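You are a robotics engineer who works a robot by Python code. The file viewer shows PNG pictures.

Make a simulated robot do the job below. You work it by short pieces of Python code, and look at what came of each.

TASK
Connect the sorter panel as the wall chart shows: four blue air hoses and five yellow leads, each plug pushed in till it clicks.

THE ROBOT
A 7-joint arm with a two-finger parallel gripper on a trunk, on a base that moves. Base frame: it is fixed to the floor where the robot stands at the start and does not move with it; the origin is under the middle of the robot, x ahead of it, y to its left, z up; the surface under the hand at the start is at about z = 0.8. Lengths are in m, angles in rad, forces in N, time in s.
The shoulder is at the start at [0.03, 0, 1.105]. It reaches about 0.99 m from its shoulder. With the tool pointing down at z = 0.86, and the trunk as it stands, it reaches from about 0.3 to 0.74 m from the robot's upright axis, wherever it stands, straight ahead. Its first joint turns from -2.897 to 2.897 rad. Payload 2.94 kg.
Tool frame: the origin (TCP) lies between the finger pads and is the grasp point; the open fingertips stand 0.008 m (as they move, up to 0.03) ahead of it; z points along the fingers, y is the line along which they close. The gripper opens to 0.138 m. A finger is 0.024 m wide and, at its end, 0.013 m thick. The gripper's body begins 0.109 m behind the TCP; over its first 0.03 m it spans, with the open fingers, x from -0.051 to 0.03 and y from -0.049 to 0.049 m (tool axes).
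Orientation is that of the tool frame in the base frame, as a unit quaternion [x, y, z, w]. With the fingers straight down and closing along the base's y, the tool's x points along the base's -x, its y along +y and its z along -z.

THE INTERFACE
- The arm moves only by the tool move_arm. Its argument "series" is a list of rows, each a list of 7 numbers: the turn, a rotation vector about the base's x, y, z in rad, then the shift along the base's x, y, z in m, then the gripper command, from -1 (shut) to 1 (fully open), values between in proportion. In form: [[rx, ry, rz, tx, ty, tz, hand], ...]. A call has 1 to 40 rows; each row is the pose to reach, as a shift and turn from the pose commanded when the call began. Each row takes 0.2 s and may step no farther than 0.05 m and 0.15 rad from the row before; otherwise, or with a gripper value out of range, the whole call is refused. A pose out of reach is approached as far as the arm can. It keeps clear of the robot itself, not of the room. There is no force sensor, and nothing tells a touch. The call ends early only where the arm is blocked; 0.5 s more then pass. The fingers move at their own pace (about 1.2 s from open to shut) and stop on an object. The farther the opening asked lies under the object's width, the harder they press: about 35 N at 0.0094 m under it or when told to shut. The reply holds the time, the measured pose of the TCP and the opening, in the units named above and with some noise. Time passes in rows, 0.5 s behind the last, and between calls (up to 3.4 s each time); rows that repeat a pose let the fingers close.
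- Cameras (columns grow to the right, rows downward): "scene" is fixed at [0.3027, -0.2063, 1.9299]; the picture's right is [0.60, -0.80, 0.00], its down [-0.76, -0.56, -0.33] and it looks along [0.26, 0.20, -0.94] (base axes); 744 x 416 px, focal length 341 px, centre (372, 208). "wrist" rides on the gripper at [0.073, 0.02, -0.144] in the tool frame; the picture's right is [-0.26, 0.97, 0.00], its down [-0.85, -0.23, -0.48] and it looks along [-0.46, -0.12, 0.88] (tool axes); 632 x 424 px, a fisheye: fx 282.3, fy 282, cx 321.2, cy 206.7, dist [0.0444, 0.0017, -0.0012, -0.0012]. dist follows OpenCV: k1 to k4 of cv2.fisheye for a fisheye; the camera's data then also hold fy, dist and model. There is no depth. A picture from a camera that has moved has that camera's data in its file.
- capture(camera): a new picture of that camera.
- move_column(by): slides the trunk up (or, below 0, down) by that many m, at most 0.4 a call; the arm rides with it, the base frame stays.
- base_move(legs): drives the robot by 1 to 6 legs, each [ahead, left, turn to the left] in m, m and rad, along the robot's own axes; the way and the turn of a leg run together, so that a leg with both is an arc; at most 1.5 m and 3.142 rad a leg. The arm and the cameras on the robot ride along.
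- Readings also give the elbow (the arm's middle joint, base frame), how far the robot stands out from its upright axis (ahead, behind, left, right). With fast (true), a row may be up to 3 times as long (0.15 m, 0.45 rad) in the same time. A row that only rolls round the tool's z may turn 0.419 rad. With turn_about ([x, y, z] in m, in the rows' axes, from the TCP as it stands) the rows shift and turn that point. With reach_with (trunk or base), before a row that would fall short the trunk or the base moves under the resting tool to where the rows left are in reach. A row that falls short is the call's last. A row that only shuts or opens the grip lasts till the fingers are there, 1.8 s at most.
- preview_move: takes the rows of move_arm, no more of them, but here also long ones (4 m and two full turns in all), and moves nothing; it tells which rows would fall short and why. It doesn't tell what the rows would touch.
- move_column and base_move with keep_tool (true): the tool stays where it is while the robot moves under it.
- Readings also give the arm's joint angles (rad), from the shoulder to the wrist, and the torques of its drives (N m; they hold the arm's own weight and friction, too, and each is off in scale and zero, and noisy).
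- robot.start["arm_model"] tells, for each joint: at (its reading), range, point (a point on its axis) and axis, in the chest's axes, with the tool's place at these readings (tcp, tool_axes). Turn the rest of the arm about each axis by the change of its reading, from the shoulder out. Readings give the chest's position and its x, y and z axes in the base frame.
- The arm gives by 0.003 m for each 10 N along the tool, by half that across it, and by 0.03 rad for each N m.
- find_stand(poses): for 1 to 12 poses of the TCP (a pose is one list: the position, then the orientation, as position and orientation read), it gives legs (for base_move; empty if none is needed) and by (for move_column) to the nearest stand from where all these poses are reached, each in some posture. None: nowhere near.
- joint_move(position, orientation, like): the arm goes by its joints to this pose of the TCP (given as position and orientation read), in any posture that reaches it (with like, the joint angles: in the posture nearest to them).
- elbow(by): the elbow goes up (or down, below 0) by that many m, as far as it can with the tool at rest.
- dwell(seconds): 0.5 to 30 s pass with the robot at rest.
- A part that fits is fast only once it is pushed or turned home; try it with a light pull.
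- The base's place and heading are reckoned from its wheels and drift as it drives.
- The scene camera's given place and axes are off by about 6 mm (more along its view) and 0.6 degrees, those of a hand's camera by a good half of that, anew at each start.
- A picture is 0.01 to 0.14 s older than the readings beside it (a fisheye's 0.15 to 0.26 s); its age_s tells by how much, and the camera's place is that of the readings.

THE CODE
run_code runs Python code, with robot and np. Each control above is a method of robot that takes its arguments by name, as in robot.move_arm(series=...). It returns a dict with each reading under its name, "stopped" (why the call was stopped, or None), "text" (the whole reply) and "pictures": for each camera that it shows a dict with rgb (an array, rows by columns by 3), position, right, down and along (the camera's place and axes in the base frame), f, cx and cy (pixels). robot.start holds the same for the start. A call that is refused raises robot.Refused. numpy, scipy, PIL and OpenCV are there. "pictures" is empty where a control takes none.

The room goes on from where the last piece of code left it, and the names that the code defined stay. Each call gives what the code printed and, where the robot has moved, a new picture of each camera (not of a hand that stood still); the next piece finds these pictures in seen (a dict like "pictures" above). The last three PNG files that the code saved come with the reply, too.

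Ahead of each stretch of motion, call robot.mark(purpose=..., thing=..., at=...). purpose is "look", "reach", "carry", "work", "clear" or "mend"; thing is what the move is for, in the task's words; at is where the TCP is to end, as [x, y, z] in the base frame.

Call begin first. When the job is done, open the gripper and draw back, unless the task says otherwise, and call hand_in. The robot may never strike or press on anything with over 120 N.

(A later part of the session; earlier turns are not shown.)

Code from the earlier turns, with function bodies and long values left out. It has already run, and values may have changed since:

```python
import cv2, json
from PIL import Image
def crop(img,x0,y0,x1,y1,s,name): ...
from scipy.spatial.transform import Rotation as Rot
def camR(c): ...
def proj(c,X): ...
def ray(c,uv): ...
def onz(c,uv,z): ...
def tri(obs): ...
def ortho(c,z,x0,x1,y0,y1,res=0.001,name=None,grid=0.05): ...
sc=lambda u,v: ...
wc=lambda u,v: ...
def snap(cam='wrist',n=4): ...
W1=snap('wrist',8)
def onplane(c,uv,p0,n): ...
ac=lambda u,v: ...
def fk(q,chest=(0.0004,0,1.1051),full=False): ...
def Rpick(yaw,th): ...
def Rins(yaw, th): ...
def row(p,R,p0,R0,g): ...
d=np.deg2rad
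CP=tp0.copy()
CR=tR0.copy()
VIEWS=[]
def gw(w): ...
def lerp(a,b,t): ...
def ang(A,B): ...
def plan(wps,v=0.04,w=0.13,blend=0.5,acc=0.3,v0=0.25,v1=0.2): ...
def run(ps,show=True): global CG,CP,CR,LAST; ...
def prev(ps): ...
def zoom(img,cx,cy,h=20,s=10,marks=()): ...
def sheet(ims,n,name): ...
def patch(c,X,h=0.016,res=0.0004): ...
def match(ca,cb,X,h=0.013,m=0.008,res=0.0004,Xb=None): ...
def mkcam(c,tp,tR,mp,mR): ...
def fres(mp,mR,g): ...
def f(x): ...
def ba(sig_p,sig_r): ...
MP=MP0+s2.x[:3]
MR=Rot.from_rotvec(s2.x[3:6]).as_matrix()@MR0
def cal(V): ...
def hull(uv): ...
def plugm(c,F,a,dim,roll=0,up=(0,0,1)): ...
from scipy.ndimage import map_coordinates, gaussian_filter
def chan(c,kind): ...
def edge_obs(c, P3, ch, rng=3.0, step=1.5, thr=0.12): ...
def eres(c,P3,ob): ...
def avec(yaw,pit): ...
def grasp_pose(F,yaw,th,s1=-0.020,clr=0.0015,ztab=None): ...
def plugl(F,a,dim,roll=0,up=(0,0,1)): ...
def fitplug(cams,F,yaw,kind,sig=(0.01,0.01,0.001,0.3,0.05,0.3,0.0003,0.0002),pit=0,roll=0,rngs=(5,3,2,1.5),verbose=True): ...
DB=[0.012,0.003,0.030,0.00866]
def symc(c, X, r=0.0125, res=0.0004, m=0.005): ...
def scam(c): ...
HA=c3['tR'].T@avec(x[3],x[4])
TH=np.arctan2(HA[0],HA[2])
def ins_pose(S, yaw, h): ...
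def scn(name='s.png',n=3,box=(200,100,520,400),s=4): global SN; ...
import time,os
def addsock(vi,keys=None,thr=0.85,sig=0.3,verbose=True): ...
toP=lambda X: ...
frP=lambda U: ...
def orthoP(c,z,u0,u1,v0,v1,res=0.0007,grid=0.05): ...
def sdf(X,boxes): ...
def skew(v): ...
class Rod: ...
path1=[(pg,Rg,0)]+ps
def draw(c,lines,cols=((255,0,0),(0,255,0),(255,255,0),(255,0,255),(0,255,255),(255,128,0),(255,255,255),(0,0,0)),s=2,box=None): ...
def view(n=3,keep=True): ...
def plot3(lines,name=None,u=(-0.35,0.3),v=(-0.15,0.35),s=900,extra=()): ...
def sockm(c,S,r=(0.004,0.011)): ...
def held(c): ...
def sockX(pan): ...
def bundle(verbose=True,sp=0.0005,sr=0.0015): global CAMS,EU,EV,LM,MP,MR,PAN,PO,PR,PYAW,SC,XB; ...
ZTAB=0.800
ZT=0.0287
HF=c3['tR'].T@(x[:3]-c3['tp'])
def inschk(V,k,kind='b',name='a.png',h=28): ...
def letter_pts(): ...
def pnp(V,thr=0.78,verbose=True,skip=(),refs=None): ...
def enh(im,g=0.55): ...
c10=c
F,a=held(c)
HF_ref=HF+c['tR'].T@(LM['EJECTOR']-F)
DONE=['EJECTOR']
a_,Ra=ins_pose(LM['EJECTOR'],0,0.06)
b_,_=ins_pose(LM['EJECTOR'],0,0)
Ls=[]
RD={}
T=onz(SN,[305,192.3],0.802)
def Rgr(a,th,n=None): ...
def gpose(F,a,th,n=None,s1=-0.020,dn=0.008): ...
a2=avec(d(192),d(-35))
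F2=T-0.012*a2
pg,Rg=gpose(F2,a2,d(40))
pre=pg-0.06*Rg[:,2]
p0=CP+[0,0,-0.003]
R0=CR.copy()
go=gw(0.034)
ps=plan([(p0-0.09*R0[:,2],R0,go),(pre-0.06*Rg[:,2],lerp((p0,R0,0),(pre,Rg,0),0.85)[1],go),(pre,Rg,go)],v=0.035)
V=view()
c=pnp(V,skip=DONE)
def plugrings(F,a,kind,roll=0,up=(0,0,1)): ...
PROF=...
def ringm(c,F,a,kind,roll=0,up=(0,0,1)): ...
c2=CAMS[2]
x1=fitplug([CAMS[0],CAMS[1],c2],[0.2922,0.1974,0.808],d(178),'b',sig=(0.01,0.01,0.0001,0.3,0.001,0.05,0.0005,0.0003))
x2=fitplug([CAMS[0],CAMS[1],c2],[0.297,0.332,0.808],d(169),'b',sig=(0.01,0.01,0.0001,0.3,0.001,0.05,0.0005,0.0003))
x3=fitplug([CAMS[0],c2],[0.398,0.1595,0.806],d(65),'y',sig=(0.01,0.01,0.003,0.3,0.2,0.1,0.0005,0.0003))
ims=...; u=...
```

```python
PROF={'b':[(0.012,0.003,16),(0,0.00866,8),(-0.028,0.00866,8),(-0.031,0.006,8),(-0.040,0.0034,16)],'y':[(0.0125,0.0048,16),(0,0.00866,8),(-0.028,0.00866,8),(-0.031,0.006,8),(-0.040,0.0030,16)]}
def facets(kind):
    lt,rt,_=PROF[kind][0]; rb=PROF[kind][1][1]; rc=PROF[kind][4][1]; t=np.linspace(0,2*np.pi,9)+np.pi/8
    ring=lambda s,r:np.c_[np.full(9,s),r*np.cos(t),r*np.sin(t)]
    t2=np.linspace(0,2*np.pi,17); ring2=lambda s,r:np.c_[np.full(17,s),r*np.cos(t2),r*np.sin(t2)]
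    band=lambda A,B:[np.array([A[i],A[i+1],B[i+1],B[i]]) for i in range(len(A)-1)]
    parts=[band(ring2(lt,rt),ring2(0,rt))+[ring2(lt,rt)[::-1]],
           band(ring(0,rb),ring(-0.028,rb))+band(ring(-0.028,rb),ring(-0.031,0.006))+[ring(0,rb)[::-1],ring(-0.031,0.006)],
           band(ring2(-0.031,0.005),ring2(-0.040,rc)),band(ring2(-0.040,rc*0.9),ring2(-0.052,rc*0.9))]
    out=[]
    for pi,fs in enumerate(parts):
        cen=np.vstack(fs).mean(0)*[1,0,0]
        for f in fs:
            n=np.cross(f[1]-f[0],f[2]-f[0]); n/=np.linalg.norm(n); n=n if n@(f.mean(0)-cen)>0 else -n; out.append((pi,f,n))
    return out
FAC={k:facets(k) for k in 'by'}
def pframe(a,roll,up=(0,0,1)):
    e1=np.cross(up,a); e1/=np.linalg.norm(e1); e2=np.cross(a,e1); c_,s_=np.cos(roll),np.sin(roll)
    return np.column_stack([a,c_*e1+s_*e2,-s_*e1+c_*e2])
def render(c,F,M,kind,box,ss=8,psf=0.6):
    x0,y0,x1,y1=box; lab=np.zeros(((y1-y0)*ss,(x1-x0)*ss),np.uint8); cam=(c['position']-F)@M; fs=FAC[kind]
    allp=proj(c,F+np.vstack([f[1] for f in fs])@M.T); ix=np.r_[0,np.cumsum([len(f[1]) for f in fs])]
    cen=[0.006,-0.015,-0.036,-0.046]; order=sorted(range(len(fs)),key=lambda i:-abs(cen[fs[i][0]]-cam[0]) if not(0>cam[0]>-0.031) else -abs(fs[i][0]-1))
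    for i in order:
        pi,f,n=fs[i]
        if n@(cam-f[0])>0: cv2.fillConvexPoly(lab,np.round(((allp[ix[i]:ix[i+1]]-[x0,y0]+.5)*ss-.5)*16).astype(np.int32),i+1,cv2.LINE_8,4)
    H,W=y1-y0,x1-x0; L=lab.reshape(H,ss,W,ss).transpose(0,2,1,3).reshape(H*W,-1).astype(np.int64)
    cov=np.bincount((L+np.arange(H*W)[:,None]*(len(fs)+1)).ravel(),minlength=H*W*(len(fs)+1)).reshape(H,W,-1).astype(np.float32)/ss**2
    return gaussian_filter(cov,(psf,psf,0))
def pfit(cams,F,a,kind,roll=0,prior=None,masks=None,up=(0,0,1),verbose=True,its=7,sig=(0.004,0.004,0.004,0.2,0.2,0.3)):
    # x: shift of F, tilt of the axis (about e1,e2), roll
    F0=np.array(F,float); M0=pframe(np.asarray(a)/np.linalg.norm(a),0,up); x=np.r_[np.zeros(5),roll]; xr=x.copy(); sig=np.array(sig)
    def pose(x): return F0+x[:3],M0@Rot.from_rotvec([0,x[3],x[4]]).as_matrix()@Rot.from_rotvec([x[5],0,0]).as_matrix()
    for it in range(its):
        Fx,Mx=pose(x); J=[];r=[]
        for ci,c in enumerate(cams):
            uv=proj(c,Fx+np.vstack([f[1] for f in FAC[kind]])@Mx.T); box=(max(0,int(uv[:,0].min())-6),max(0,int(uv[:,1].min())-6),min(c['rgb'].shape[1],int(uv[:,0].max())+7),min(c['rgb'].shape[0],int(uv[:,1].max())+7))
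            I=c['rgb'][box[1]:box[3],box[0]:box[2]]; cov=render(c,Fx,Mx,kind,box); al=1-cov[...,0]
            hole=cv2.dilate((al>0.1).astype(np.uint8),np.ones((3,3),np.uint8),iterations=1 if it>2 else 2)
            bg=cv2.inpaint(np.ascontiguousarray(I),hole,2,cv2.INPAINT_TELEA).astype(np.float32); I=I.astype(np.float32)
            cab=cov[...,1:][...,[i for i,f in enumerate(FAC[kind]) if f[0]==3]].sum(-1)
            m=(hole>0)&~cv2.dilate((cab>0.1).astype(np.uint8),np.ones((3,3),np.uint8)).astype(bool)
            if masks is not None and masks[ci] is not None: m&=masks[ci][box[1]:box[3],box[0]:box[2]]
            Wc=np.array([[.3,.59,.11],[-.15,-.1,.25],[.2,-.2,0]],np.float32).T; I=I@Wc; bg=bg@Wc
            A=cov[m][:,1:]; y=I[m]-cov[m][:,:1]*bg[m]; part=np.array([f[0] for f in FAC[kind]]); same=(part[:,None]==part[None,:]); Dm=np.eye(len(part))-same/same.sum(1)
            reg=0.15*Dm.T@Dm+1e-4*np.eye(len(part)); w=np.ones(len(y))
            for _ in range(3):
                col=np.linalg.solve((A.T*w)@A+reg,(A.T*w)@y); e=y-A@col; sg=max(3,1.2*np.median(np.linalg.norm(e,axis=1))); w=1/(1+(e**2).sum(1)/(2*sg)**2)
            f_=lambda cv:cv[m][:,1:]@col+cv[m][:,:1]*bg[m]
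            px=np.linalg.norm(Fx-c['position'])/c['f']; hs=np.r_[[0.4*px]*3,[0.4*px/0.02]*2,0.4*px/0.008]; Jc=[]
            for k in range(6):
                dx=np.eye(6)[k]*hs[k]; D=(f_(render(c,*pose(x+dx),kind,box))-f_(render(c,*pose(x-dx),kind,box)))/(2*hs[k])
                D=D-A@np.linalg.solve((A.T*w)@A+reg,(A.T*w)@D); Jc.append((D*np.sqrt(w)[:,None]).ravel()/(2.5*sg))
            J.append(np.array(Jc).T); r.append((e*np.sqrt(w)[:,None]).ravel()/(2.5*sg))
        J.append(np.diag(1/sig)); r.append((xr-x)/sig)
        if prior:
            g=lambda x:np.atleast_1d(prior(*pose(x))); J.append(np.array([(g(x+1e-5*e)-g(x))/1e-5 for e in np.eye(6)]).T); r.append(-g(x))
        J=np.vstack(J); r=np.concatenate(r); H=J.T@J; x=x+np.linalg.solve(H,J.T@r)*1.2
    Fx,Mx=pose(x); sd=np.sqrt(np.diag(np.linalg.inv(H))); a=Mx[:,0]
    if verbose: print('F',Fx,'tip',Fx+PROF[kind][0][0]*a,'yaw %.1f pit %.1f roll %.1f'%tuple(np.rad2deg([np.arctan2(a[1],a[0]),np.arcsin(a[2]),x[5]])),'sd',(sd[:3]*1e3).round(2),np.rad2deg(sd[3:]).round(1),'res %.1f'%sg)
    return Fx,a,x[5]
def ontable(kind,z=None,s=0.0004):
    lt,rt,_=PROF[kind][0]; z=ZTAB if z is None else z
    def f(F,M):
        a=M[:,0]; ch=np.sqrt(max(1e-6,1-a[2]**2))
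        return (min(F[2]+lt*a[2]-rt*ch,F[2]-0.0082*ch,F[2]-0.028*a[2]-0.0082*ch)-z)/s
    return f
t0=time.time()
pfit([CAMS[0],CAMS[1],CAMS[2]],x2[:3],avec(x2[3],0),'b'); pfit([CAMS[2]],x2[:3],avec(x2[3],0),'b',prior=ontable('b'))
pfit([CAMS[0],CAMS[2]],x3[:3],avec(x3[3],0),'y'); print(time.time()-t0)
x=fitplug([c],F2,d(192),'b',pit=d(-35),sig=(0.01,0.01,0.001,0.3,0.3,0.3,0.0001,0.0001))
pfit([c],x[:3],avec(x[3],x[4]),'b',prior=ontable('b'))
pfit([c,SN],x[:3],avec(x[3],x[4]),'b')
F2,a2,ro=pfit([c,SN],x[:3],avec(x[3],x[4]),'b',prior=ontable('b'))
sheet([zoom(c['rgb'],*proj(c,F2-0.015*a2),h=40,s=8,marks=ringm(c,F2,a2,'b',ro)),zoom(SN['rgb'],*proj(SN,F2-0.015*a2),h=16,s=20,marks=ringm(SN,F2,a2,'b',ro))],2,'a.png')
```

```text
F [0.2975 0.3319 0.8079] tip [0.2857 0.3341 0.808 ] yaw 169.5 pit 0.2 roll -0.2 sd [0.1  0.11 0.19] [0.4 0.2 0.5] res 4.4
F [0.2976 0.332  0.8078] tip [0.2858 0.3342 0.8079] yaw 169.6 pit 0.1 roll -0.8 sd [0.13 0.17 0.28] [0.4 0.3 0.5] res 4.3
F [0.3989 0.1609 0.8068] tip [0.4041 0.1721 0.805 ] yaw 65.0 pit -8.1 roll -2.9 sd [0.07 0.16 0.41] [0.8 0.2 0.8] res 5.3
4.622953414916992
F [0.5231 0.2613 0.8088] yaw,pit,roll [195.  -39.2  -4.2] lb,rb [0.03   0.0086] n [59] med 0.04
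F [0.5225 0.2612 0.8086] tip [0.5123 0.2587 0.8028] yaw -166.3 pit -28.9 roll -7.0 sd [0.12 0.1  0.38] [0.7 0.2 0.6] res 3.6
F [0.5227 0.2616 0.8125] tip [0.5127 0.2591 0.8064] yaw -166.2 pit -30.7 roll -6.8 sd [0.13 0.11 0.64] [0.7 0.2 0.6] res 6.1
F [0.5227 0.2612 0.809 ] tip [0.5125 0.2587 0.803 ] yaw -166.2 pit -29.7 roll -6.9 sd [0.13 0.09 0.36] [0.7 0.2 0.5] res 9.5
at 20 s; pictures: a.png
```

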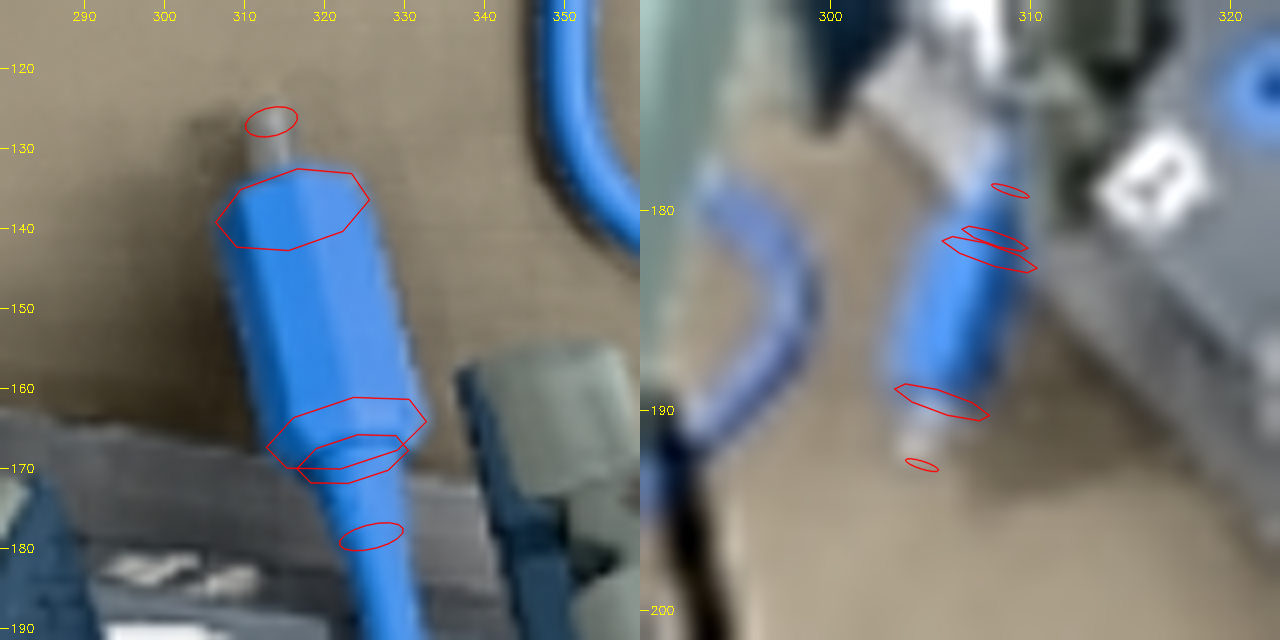

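```python
F2=np.array([0.5227,0.2614,0.811]); a2=avec(d(-166.2),d(-30.3))
pg,Rg=gpose(F2,a2,d(40),s1=-0.0195); err=c['tp']-CP; print(pg,err)
pgc=pg-0.6*err; cpre=c
robot.mark(purpose='reach',thing='other plug of the blue air hose',at=pg.tolist())
ps=plan([(pgc-0.025*Rg[:,2],Rg,gw(0.03)),(pgc,Rg,gw(0.03))],v=0.025); ps+=[(pgc,Rg,gw(0.03)),(pgc,Rg,-1.0)]
r=run(ps); V=view(); c=pnp(V,skip=DONE)
# mask of what the +y finger hides while a plug is held
HM=np.ones((424,632),np.uint8); cv2.fillPoly(HM,[np.array([(323,156),(323,186),(325,200),(327,222),(331,262),(420,262),(420,156)])],0); HM=HM.astype(bool)
def inhand(c,F,a,kind,extra=None,name='a.png',roll=0,sig=(0.003,0.003,0.003,0.1,0.1,0.1)):
    ct=mkcam(c,np.zeros(3),np.eye(3),MP,MR); f0=c['tR'].T@(F-c['tp']); a0=c['tR'].T@a; f0[1]=0; a0[1]=0
    def pr(F,M):
        o=[(F[1]+0.0001)/0.0002,M[1,0]/0.01]
        if extra: o.append(extra(c['tp']+c['tR']@F,c['tR']@M))
        return o
    f,aa,ro=pfit([ct],f0,a0,kind,prior=pr,masks=[HM],up=(1,0,0),verbose=False,roll=roll,sig=sig)
    print('in hand',f,'tip',f+PROF[kind][0][0]*aa,'theta %.1f'%np.rad2deg(np.arctan2(aa[0],aa[2])),'ay %.3f roll %.1f'%(aa[1],np.rad2deg(ro)),'world F',c['tp']+c['tR']@f)
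    if name: sheet([zoom(enh(c['rgb'],0.7),315,182,h=44,s=8),zoom(enh(c['rgb'],0.7),315,182,h=44,s=8,marks=ringm(ct,f,aa,kind,ro,(1,0,0)))],2,name)
    return f,aa
print('ref',HF_ref,HF_ref+0.012*HA)
for i in (3,4,5):
    cc=cal(VIEWS[i]); inhand(cc,cc['tp']+cc['tR']@HF_ref,cc['tR']@HA,'b',name=None)
f,aa=inhand(c,F2,a2,'b'); print(c['tR'].T@(F2-c['tp']))
```

```text
[0.5414 0.266  0.845 ] [ 0.0006 -0.0012  0.0016]
rows 8 t 22.3 stopped None pos [0.5412, 0.2665, 0.8452] err mm [ 0.2 -0.2  1.2] rot mrad [-3.6  1.9 -2.2] w 0.0159
   q [-0.283, 1.15, 0.384, 0.925, -0.264, 1.449, 0.346] tau [1.28, -22.67, 1.34, -4.87, 0.17, 0.61, 0.14]
pnp ['C', 'D', '1', 'BARRIER', "'C", "'D", "'BARRIER"] [-0.9 -0.3  0.1  0.1  1.3 -0.6] rms 0.23 sd [0.16 0.19 0.41]
ref [ 0.0063 -0.0002  0.0396] [ 0.014  -0.0001  0.0488]
in hand [ 0.0056 -0.0002  0.0382] tip [ 0.0124 -0.0002  0.0482] theta 34.2 ay 0.003 roll 1.9 world F [0.2933 0.1965 0.8076]
in hand [ 0.0059 -0.0001  0.0391] tip [0.0138 0.     0.0481] theta 41.0 ay 0.006 roll -2.4 world F [0.5319 0.1861 0.9253]
in hand [ 0.0054 -0.0002  0.0417] tip [ 0.0135 -0.0001  0.0505] theta 42.3 ay 0.008 roll -4.0 world F [0.6981 0.1789 0.8827]
in hand [ 0.0064 -0.0004  0.0348] tip [ 0.0127 -0.0006  0.045 ] theta 31.6 ay -0.019 roll -4.7 world F [0.5237 0.2605 0.8136]
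[0.0062 0.0007 0.0375]
at 22 s; pictures: scene, wrist, a.png
```

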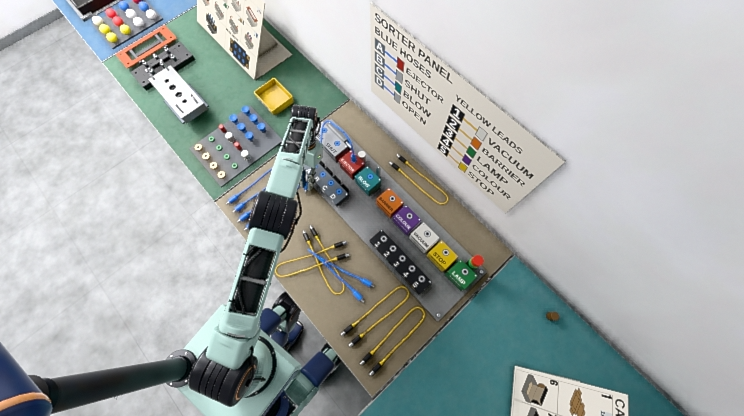

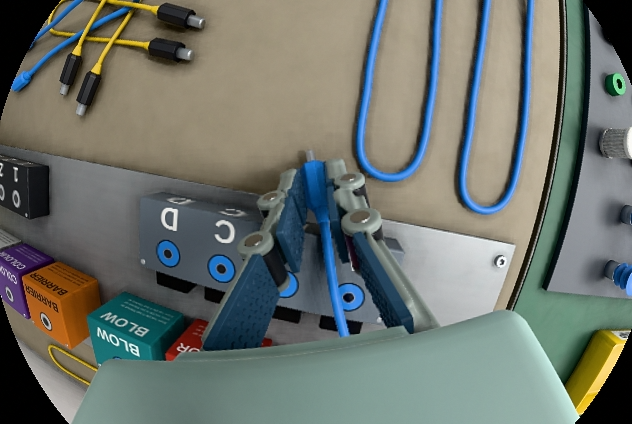

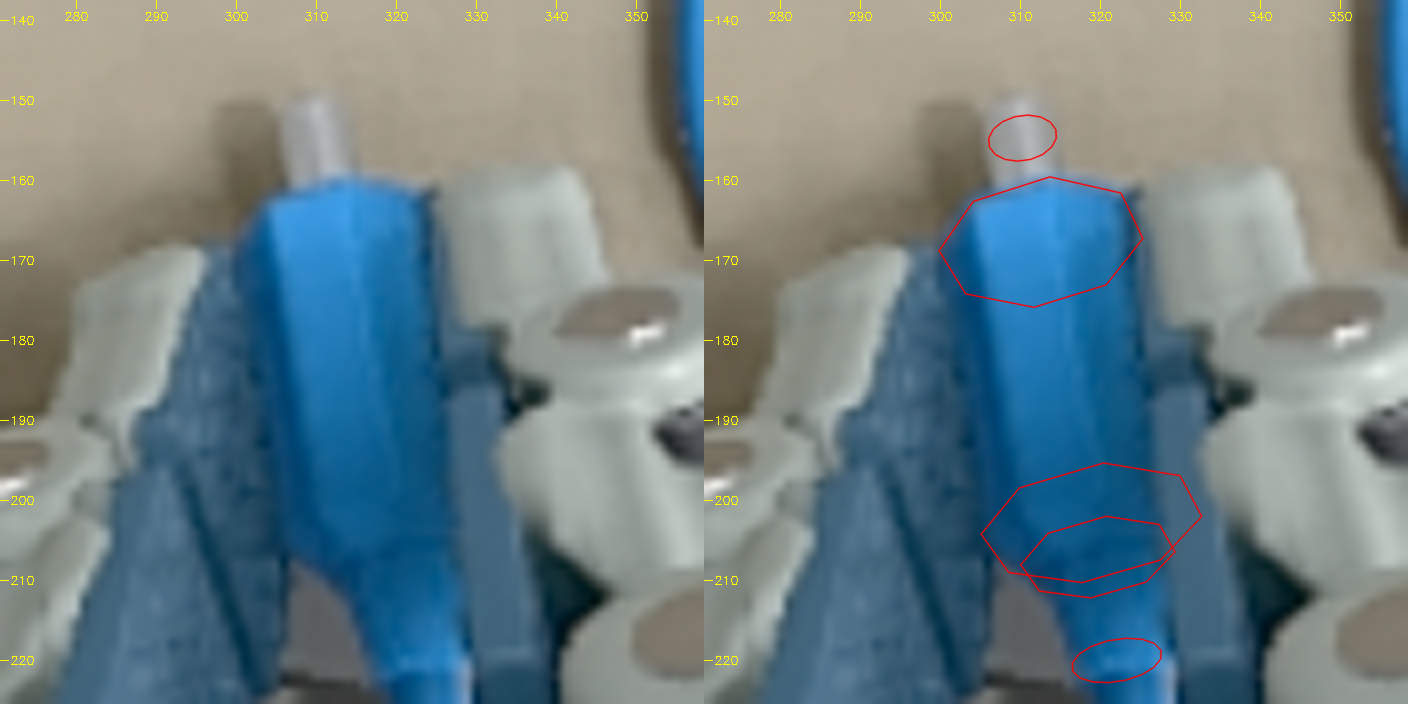

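```python
def cmp(ims,name='a.png',cx=314,cy=185,h=42,s=9):
    out=[]
    for im in ims:
        p=im[cy-h:cy+h,cx-25:cx+25].astype(float); g=(255*(p/np.percentile(p,99))**0.7).clip(0,255).astype(np.uint8)
        z=cv2.resize(g,None,fx=s,fy=s,interpolation=cv2.INTER_CUBIC)
        for t in range(((cy-h)//10+1)*10,cy+h,10):
            Y=int((t-cy+h+.5)*s); cv2.putText(z,str(t),(2,Y+4),0,0.4,(255,255,0),1)
            for q in range(((cx-25)//10+1)*10,cx+25,10): cv2.circle(z,(int((q-cx+25+.5)*s),Y),1,(255,0,0),-1)
        for q in range(((cx-25)//10+1)*10,cx+25,10): cv2.putText(z,str(q),(int((q-cx+25+.5)*s)-12,12),0,0.4,(255,255,0),1)
        out.append(z)
    sheet(out,len(out),name)
cmp([VIEWS[3]['rgb'],VIEWS[4]['rgb'],V['rgb']],s=11)
cg=c
```

```text
at 22 s; pictures: a.png
```

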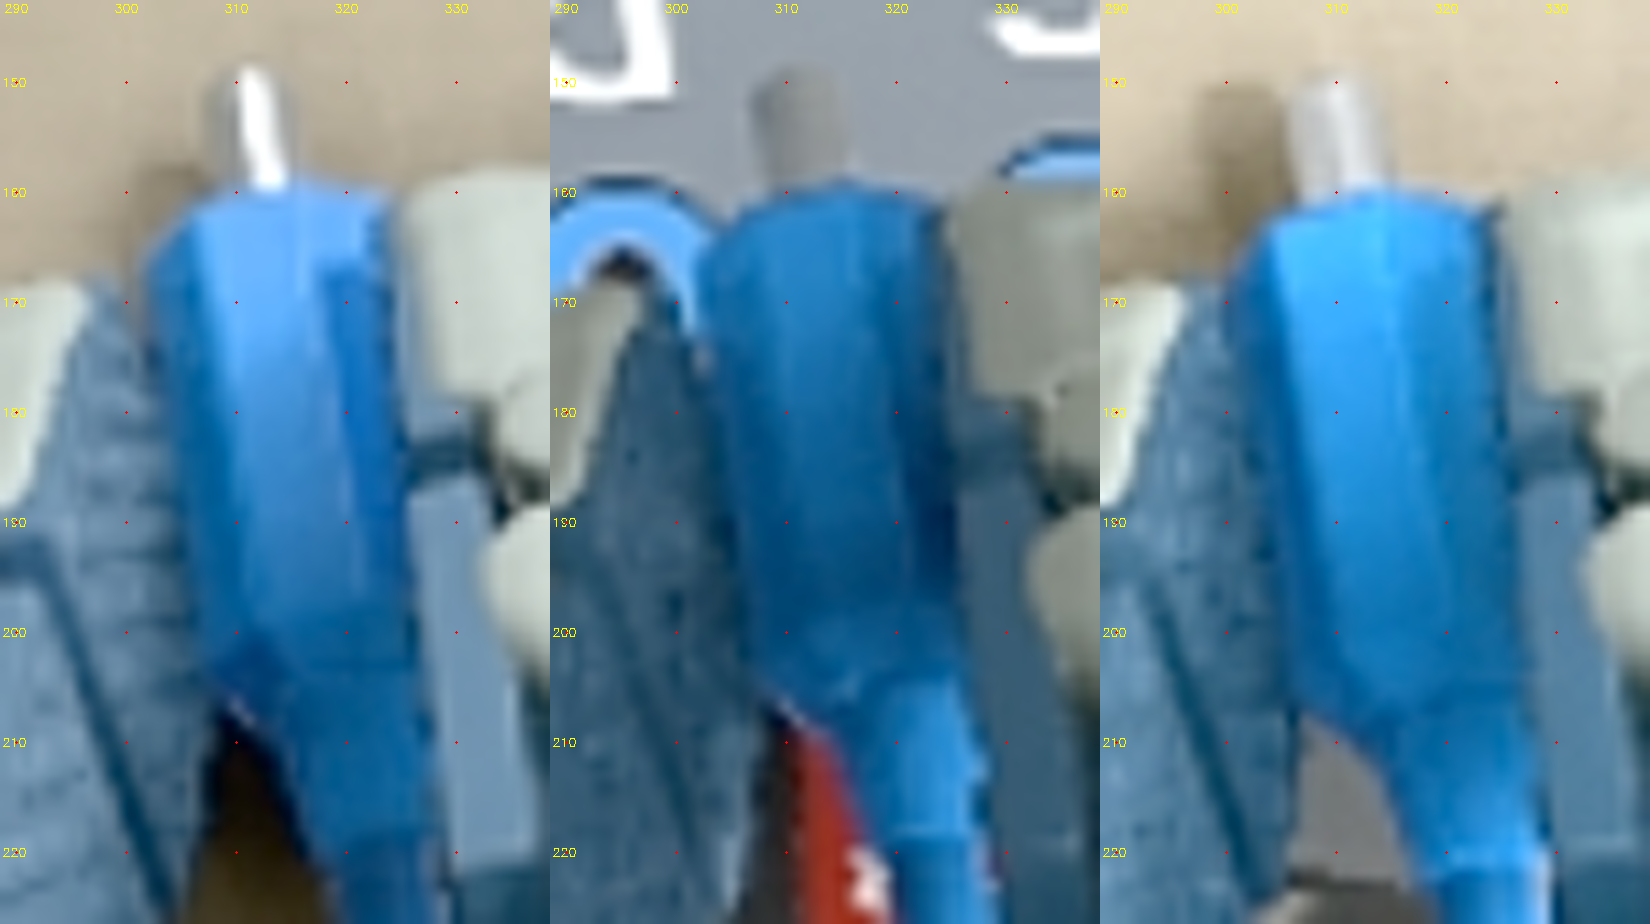

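```python
CT=mkcam(W1,np.zeros(3),np.eye(3),MP,MR); TIPREF=HF_ref+0.012*HA; UVREF=proj(CT,TIPREF); DREF=np.linalg.norm(TIPREF-MP); print(UVREF,DREF)
def sethand(du,dv,dd,th,kind='b'):
    global HF,HA,TH,KIND
    KIND=kind; TH=th; HA=np.array([np.sin(th),0,np.cos(th)]); t=MP+ray(CT,UVREF+[du,dv])*(DREF+dd); HF=t-PROF[kind][0][0]*HA; print('HF',HF,'tip',t)
sethand(-1.7,0.4,-0.0048,d(40))
def tippose(T,R): return np.asarray(T)-R@(HF+PROF[KIND][0][0]*HA)
def tipnow(): return CP+CR@(HF+PROF[KIND][0][0]*HA)
def rl(A,B,t): return lerp((np.zeros(3),A,0),(np.zeros(3),B,0),t)[1]
k='A'; Ri=Rins(d(10),TH); S=LM[k]; T0=tipnow()
R1=rl(CR,Ri,0.25); R2=rl(CR,Ri,0.9)
wps=[(tippose(T0+[0.012,0.003,0.055],R1),R1,-1),(tippose(S+[-0.005,0,0.04],R2),R2,-1),(tippose(S+[0,0,0.011],Ri),Ri,-1)]
ps=plan(wps,v=0.03); print(len(ps),prev(ps)); print(np.array([toP(p+R@(HF+0.012*HA)) for p,R,_ in ps]).round(3).tolist())
robot.mark(purpose='carry',thing='blue air hose plug to socket A',at=wps[-1][0].tolist())
r=run(ps); V=view(); c=inschk(V,k); scn(box=(270,105,390,215),s=9)
```

```text
[310.6319 151.2371] 0.20104150834863238
HF [ 0.0077 -0.0008  0.0349] tip [ 0.0154 -0.0008  0.0441]
12 every row is in reach
[[-0.086, 0.089, 0.814], [-0.083, 0.091, 0.827], [-0.078, 0.093, 0.844], [-0.069, 0.098, 0.855], [-0.059, 0.103, 0.861], [-0.047, 0.109, 0.865], [-0.035, 0.115, 0.867], [-0.023, 0.122, 0.869], [-0.012, 0.127, 0.869], [-0.003, 0.131, 0.863], [-0.001, 0.132, 0.851], [-0.0, 0.132, 0.846]]
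rows 12 t 25.1 stopped None pos [0.59, 0.2824, 0.8883] err mm [ 0.4 -0.8 -1.6] rot mrad [-0.   3.8  0.3] w 0.0159
   q [-1.037, 0.731, -0.583, 1.92, -0.747, -0.072, 1.29] tau [1.29, -16.03, -4.78, -4.67, 0.14, -0.13, 0.06]
pnp ['A', 'B', 'C', 'D', "'A", "'B", "'C", "'D"] [-1.  -0.9  3.7  2.2  2.3 -2.3] rms 0.80 sd [0.29 0.14 0.19]
tip-socket mm [-1.8 -1.2 12. ] axis [-0.005  0.001 -1.   ] tcp-cmd [-1.5 -1.2  1.1]
at 25 s; pictures: scene, wrist, a.png, s.png
```

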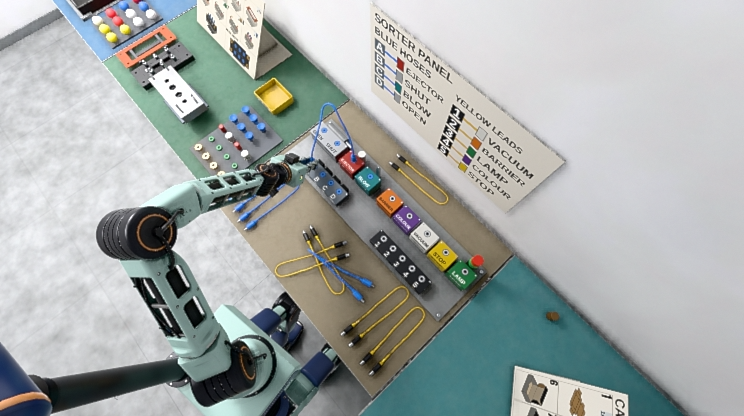

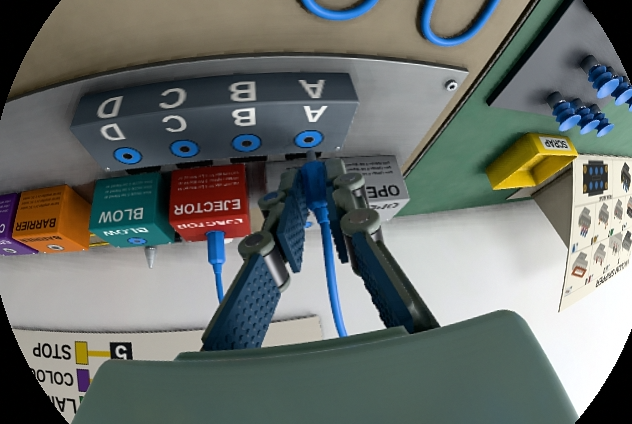

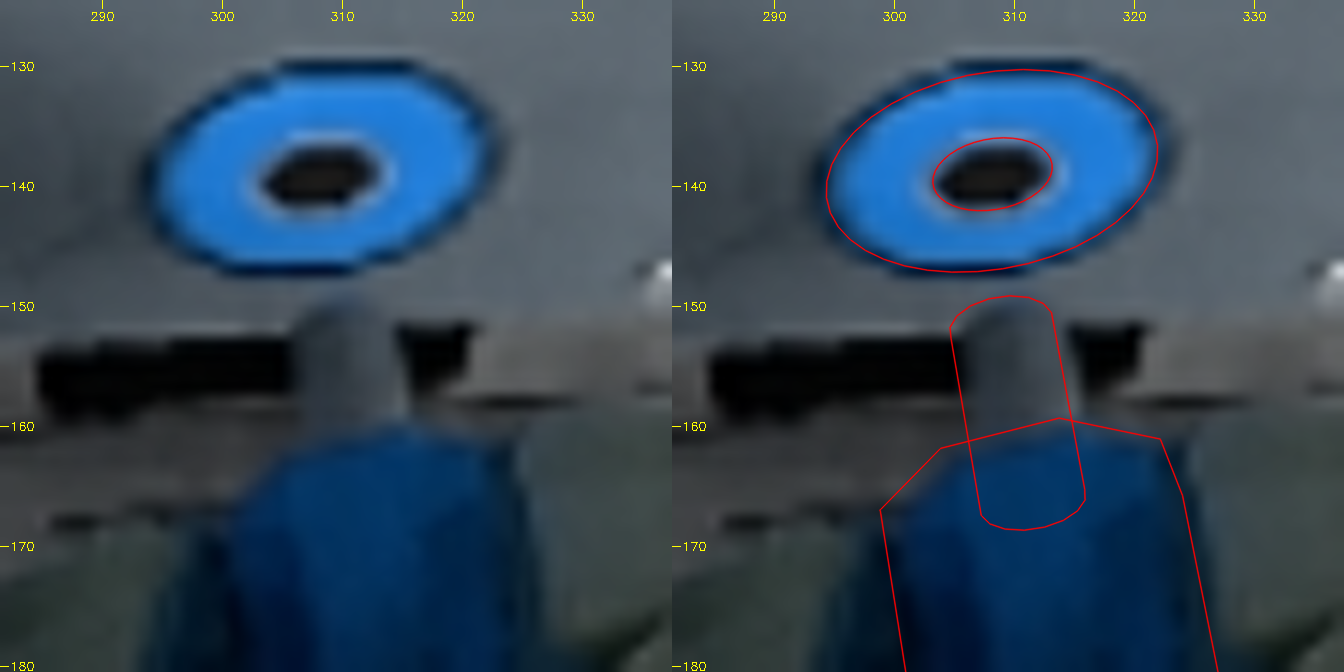

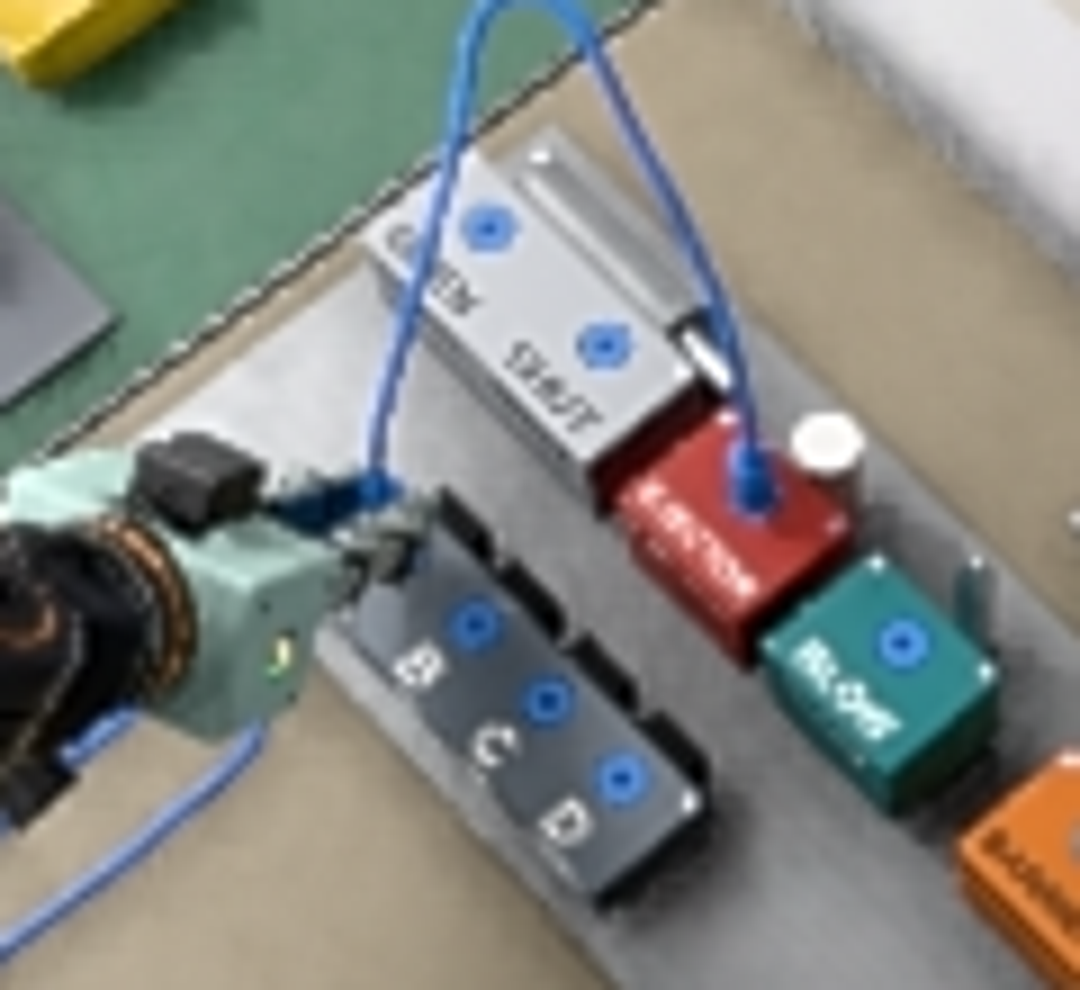

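```python
sethand(-1.0,0.6,-0.0048,d(40))
def enter(c,k,depth=0.0035,bias=(0,0,0)):
    F,a=held(c); off=F+PROF[KIND][0][0]*a-LM[k]-np.array(bias); print('off',(off*1e3).round(1)); p0=CP.copy(); pz=p0-off
    robot.mark(purpose='work',thing=('blue air hose' if KIND=='b' else 'yellow lead')+' plug into socket '+k,at=(pz-[0,0,0.012]).tolist())
    r=run([(pz+[0,0,max(off[2]*0.7,0.005)],CR,-1),(pz+[0,0,0.003],CR,-1),(pz,CR,-1),(pz-[0,0,depth],CR,-1)])
    return inschk(view(),k,KIND)
c=enter(c,'A')
```

```text
HF [ 0.0074 -0.0004  0.0349] tip [ 0.0152 -0.0004  0.0441]
off [-1.7 -0.7 12.2]
rows 4 t 26.0 stopped None pos [0.5911, 0.2824, 0.881] err mm [-0.2 -1.5  6.8] rot mrad [  7.6 -10.8   0.5] w 0.0159
   q [-1.072, 0.78, -0.632, 1.92, -0.707, -0.122, 1.292] tau [0.52, -10.52, -2.8, -1.46, 0.03, -0.08, 0.13]
pnp ['B', 'C', 'D', "'A", "'B", "'C", "'D"] [ 1.1 -0.7  1.  -0.8  0.9  1.2] rms 0.61 sd [0.25 0.11 0.19]
tip-socket mm [1.6 0.  1.1] axis [ 0.007  0.006 -1.   ] tcp-cmd [-0.5 -1.5  5.5]
at 26 s; pictures: scene, wrist, a.png
```

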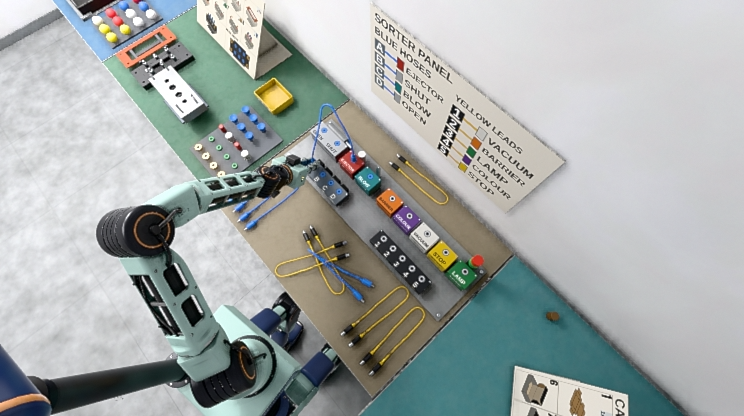

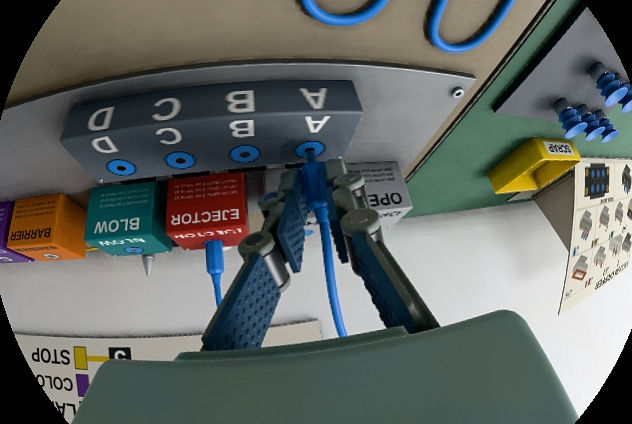

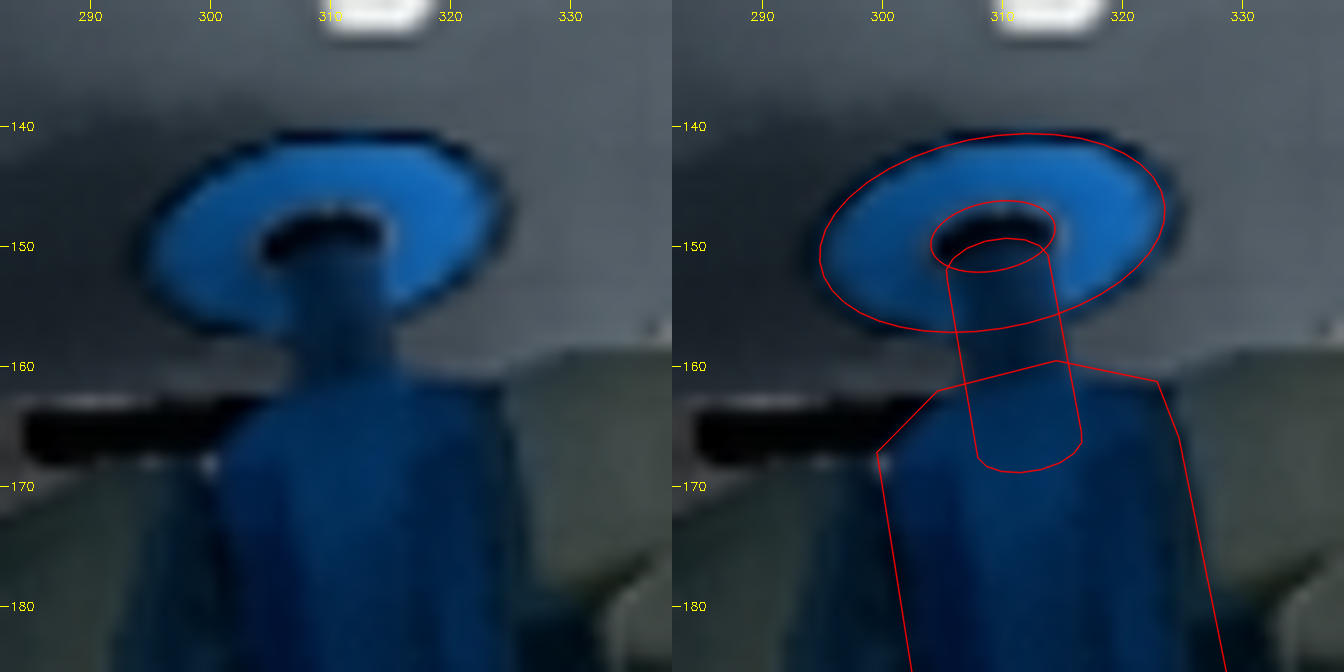

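```python
def resting(c,k,apply=True):
    # the tip touches the ring: its height is known, so slide the estimate along the line of sight
    global HF
    F,a=held(c); T=F+PROF[KIND][0][0]*a; r_=T-c['position']; r_/=np.linalg.norm(r_); t=(LM[k][2]-T[2])/r_[2]
    off=T+t*r_-LM[k]; print('depth corr mm %.1f'%(t*1e3),'off',(off*1e3).round(1))
    if apply: HF=HF+c['tR'].T@r_*t
    return off
off=resting(c,'A'); p0=CP.copy(); sh=-off*0.92; up=(c['tp']-CP)[2]
robot.mark(purpose='work',thing='blue air hose plug into socket A',at=(p0+sh-[0,0,0.007]).tolist())
r=run([(p0+sh*0.3+[0,0,up],CR,-1),(p0+sh+[0,0,up],CR,-1),(p0+sh+[0,0,up-0.002],CR,-1),(p0+sh+[0,0,up-0.005],CR,-1)])
c=inschk(view(),'A')
```

```text
depth corr mm 2.1 off [3.3 0.1 0. ]
rows 4 t 27.1 stopped None pos [0.5902, 0.2806, 0.877] err mm [ 1.9 -3.2  2.3] rot mrad [ 2.1 -6.8  2.9] w 0.0159
   q [-1.087, 0.787, -0.642, 1.929, -0.696, -0.129, 1.288] tau [-0.4, -13.98, -3.68, -1.98, 0.15, -0.26, 0.17]
pnp ['B', 'C', 'D', "'A", "'B", "'C", "'D"] [-0.6 -1.   2.3  0.6  1.8 -0.6] rms 0.63 sd [0.25 0.11 0.18]
tip-socket mm [ 1.  -0.2 -1.8] axis [ 0.009  0.004 -1.   ] tcp-cmd [ 0.2 -1.5  3.1]
at 27 s; pictures: scene, wrist, a.png
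```

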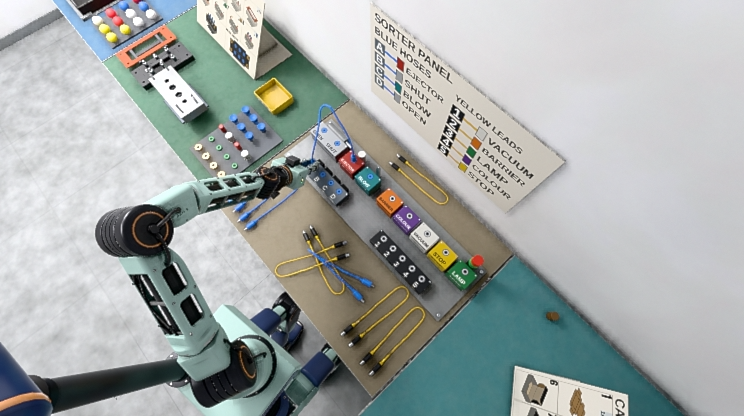

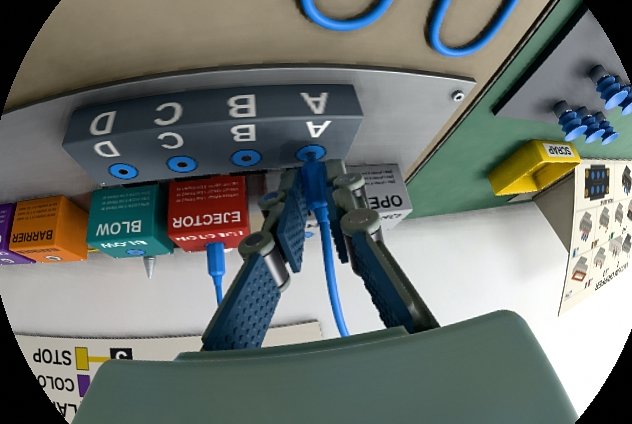

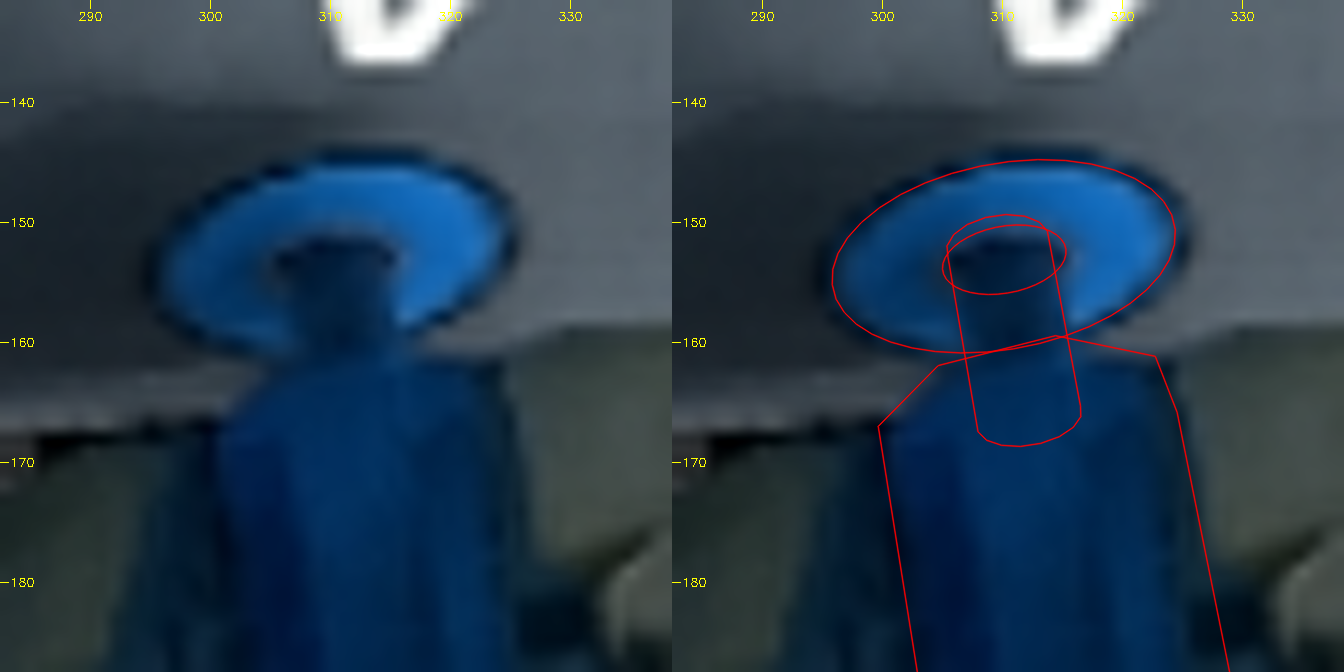

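```python
def home(c,k,over=0.012,lat=0.7,pull=0.0035):
    F,a=held(c); h=(F-LM[k])[2]; up=(c['tp']-CP)[2]; off=F+PROF[KIND][0][0]*a-LM[k]; off[2]=0; p0=CP-lat*off; zs=p0[2]+up-h; z0=p0[2]; z1=zs-over
    n=max(4,int(np.ceil((z0-z1)/0.004)))
    run([(np.r_[p0[:2],z0+(z1-z0)*t],CR,-1) for t in np.arange(1,n+1)/n])
    V1=view(); c1=pnp(V1,skip=DONE+[k],verbose=False); F,a=held(c1); print('pressed: face-socket mm',((F-LM[k])*1e3).round(1),'tcp-cmd',((c1['tp']-CP)*1e3).round(1))
    return c1
def pull(c1,k,amt=0.004):
    up=(c1['tp']-CP)[2]; p0=CP.copy()
    run([(p0+[0,0,z],CR,-1) for z in (up*0.5,up,up+amt)])
    V2=view(); c2=pnp(V2,skip=DONE+[k],verbose=False); F,a=held(c2); print('pulled: face-socket mm',((F-LM[k])*1e3).round(1),'tcp-cmd',((c2['tp']-CP)*1e3).round(1))
    sheet([zoom(enh(q['rgb'],0.6),313,172,h=32,s=10,marks=m) for q,m in ((c1,()),(c2,()))],2,'a.png'); return c2
c1=home(c,'A'); c2=pull(c1,'A')
```

```text
rows 5 t 28.3 stopped None pos [0.5878, 0.2835, 0.8668] err mm [ 0.3 -0.4 11.1] rot mrad [  8.3 -18.9   0.4] w 0.0159
   q [-1.124, 0.84, -0.691, 1.929, -0.696, -0.178, 1.335] tau [-0.75, -4.56, 1.07, 3.19, -0.37, 0.33, 0.29]
pressed: face-socket mm [ 1.1 -0.3 -0.9] tcp-cmd [ 0.8 -1.9 10.9]
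rows 3 t 29.2 stopped None pos [0.5889, 0.2825, 0.8679] err mm [ 1.4 -1.4 -2.7] rot mrad [-0.1 -3.2  2.3] w 0.0159
   q [-1.098, 0.812, -0.658, 1.925, -0.721, -0.145, 1.33] tau [-0.06, -18.49, -5.89, -4.07, 0.18, -0.18, 0.14]
pulled: face-socket mm [ 1.2 -0.3 -1.2] tcp-cmd [ 1.3 -1.6 -4. ]
at 29 s; pictures: scene, wrist, a.png
```

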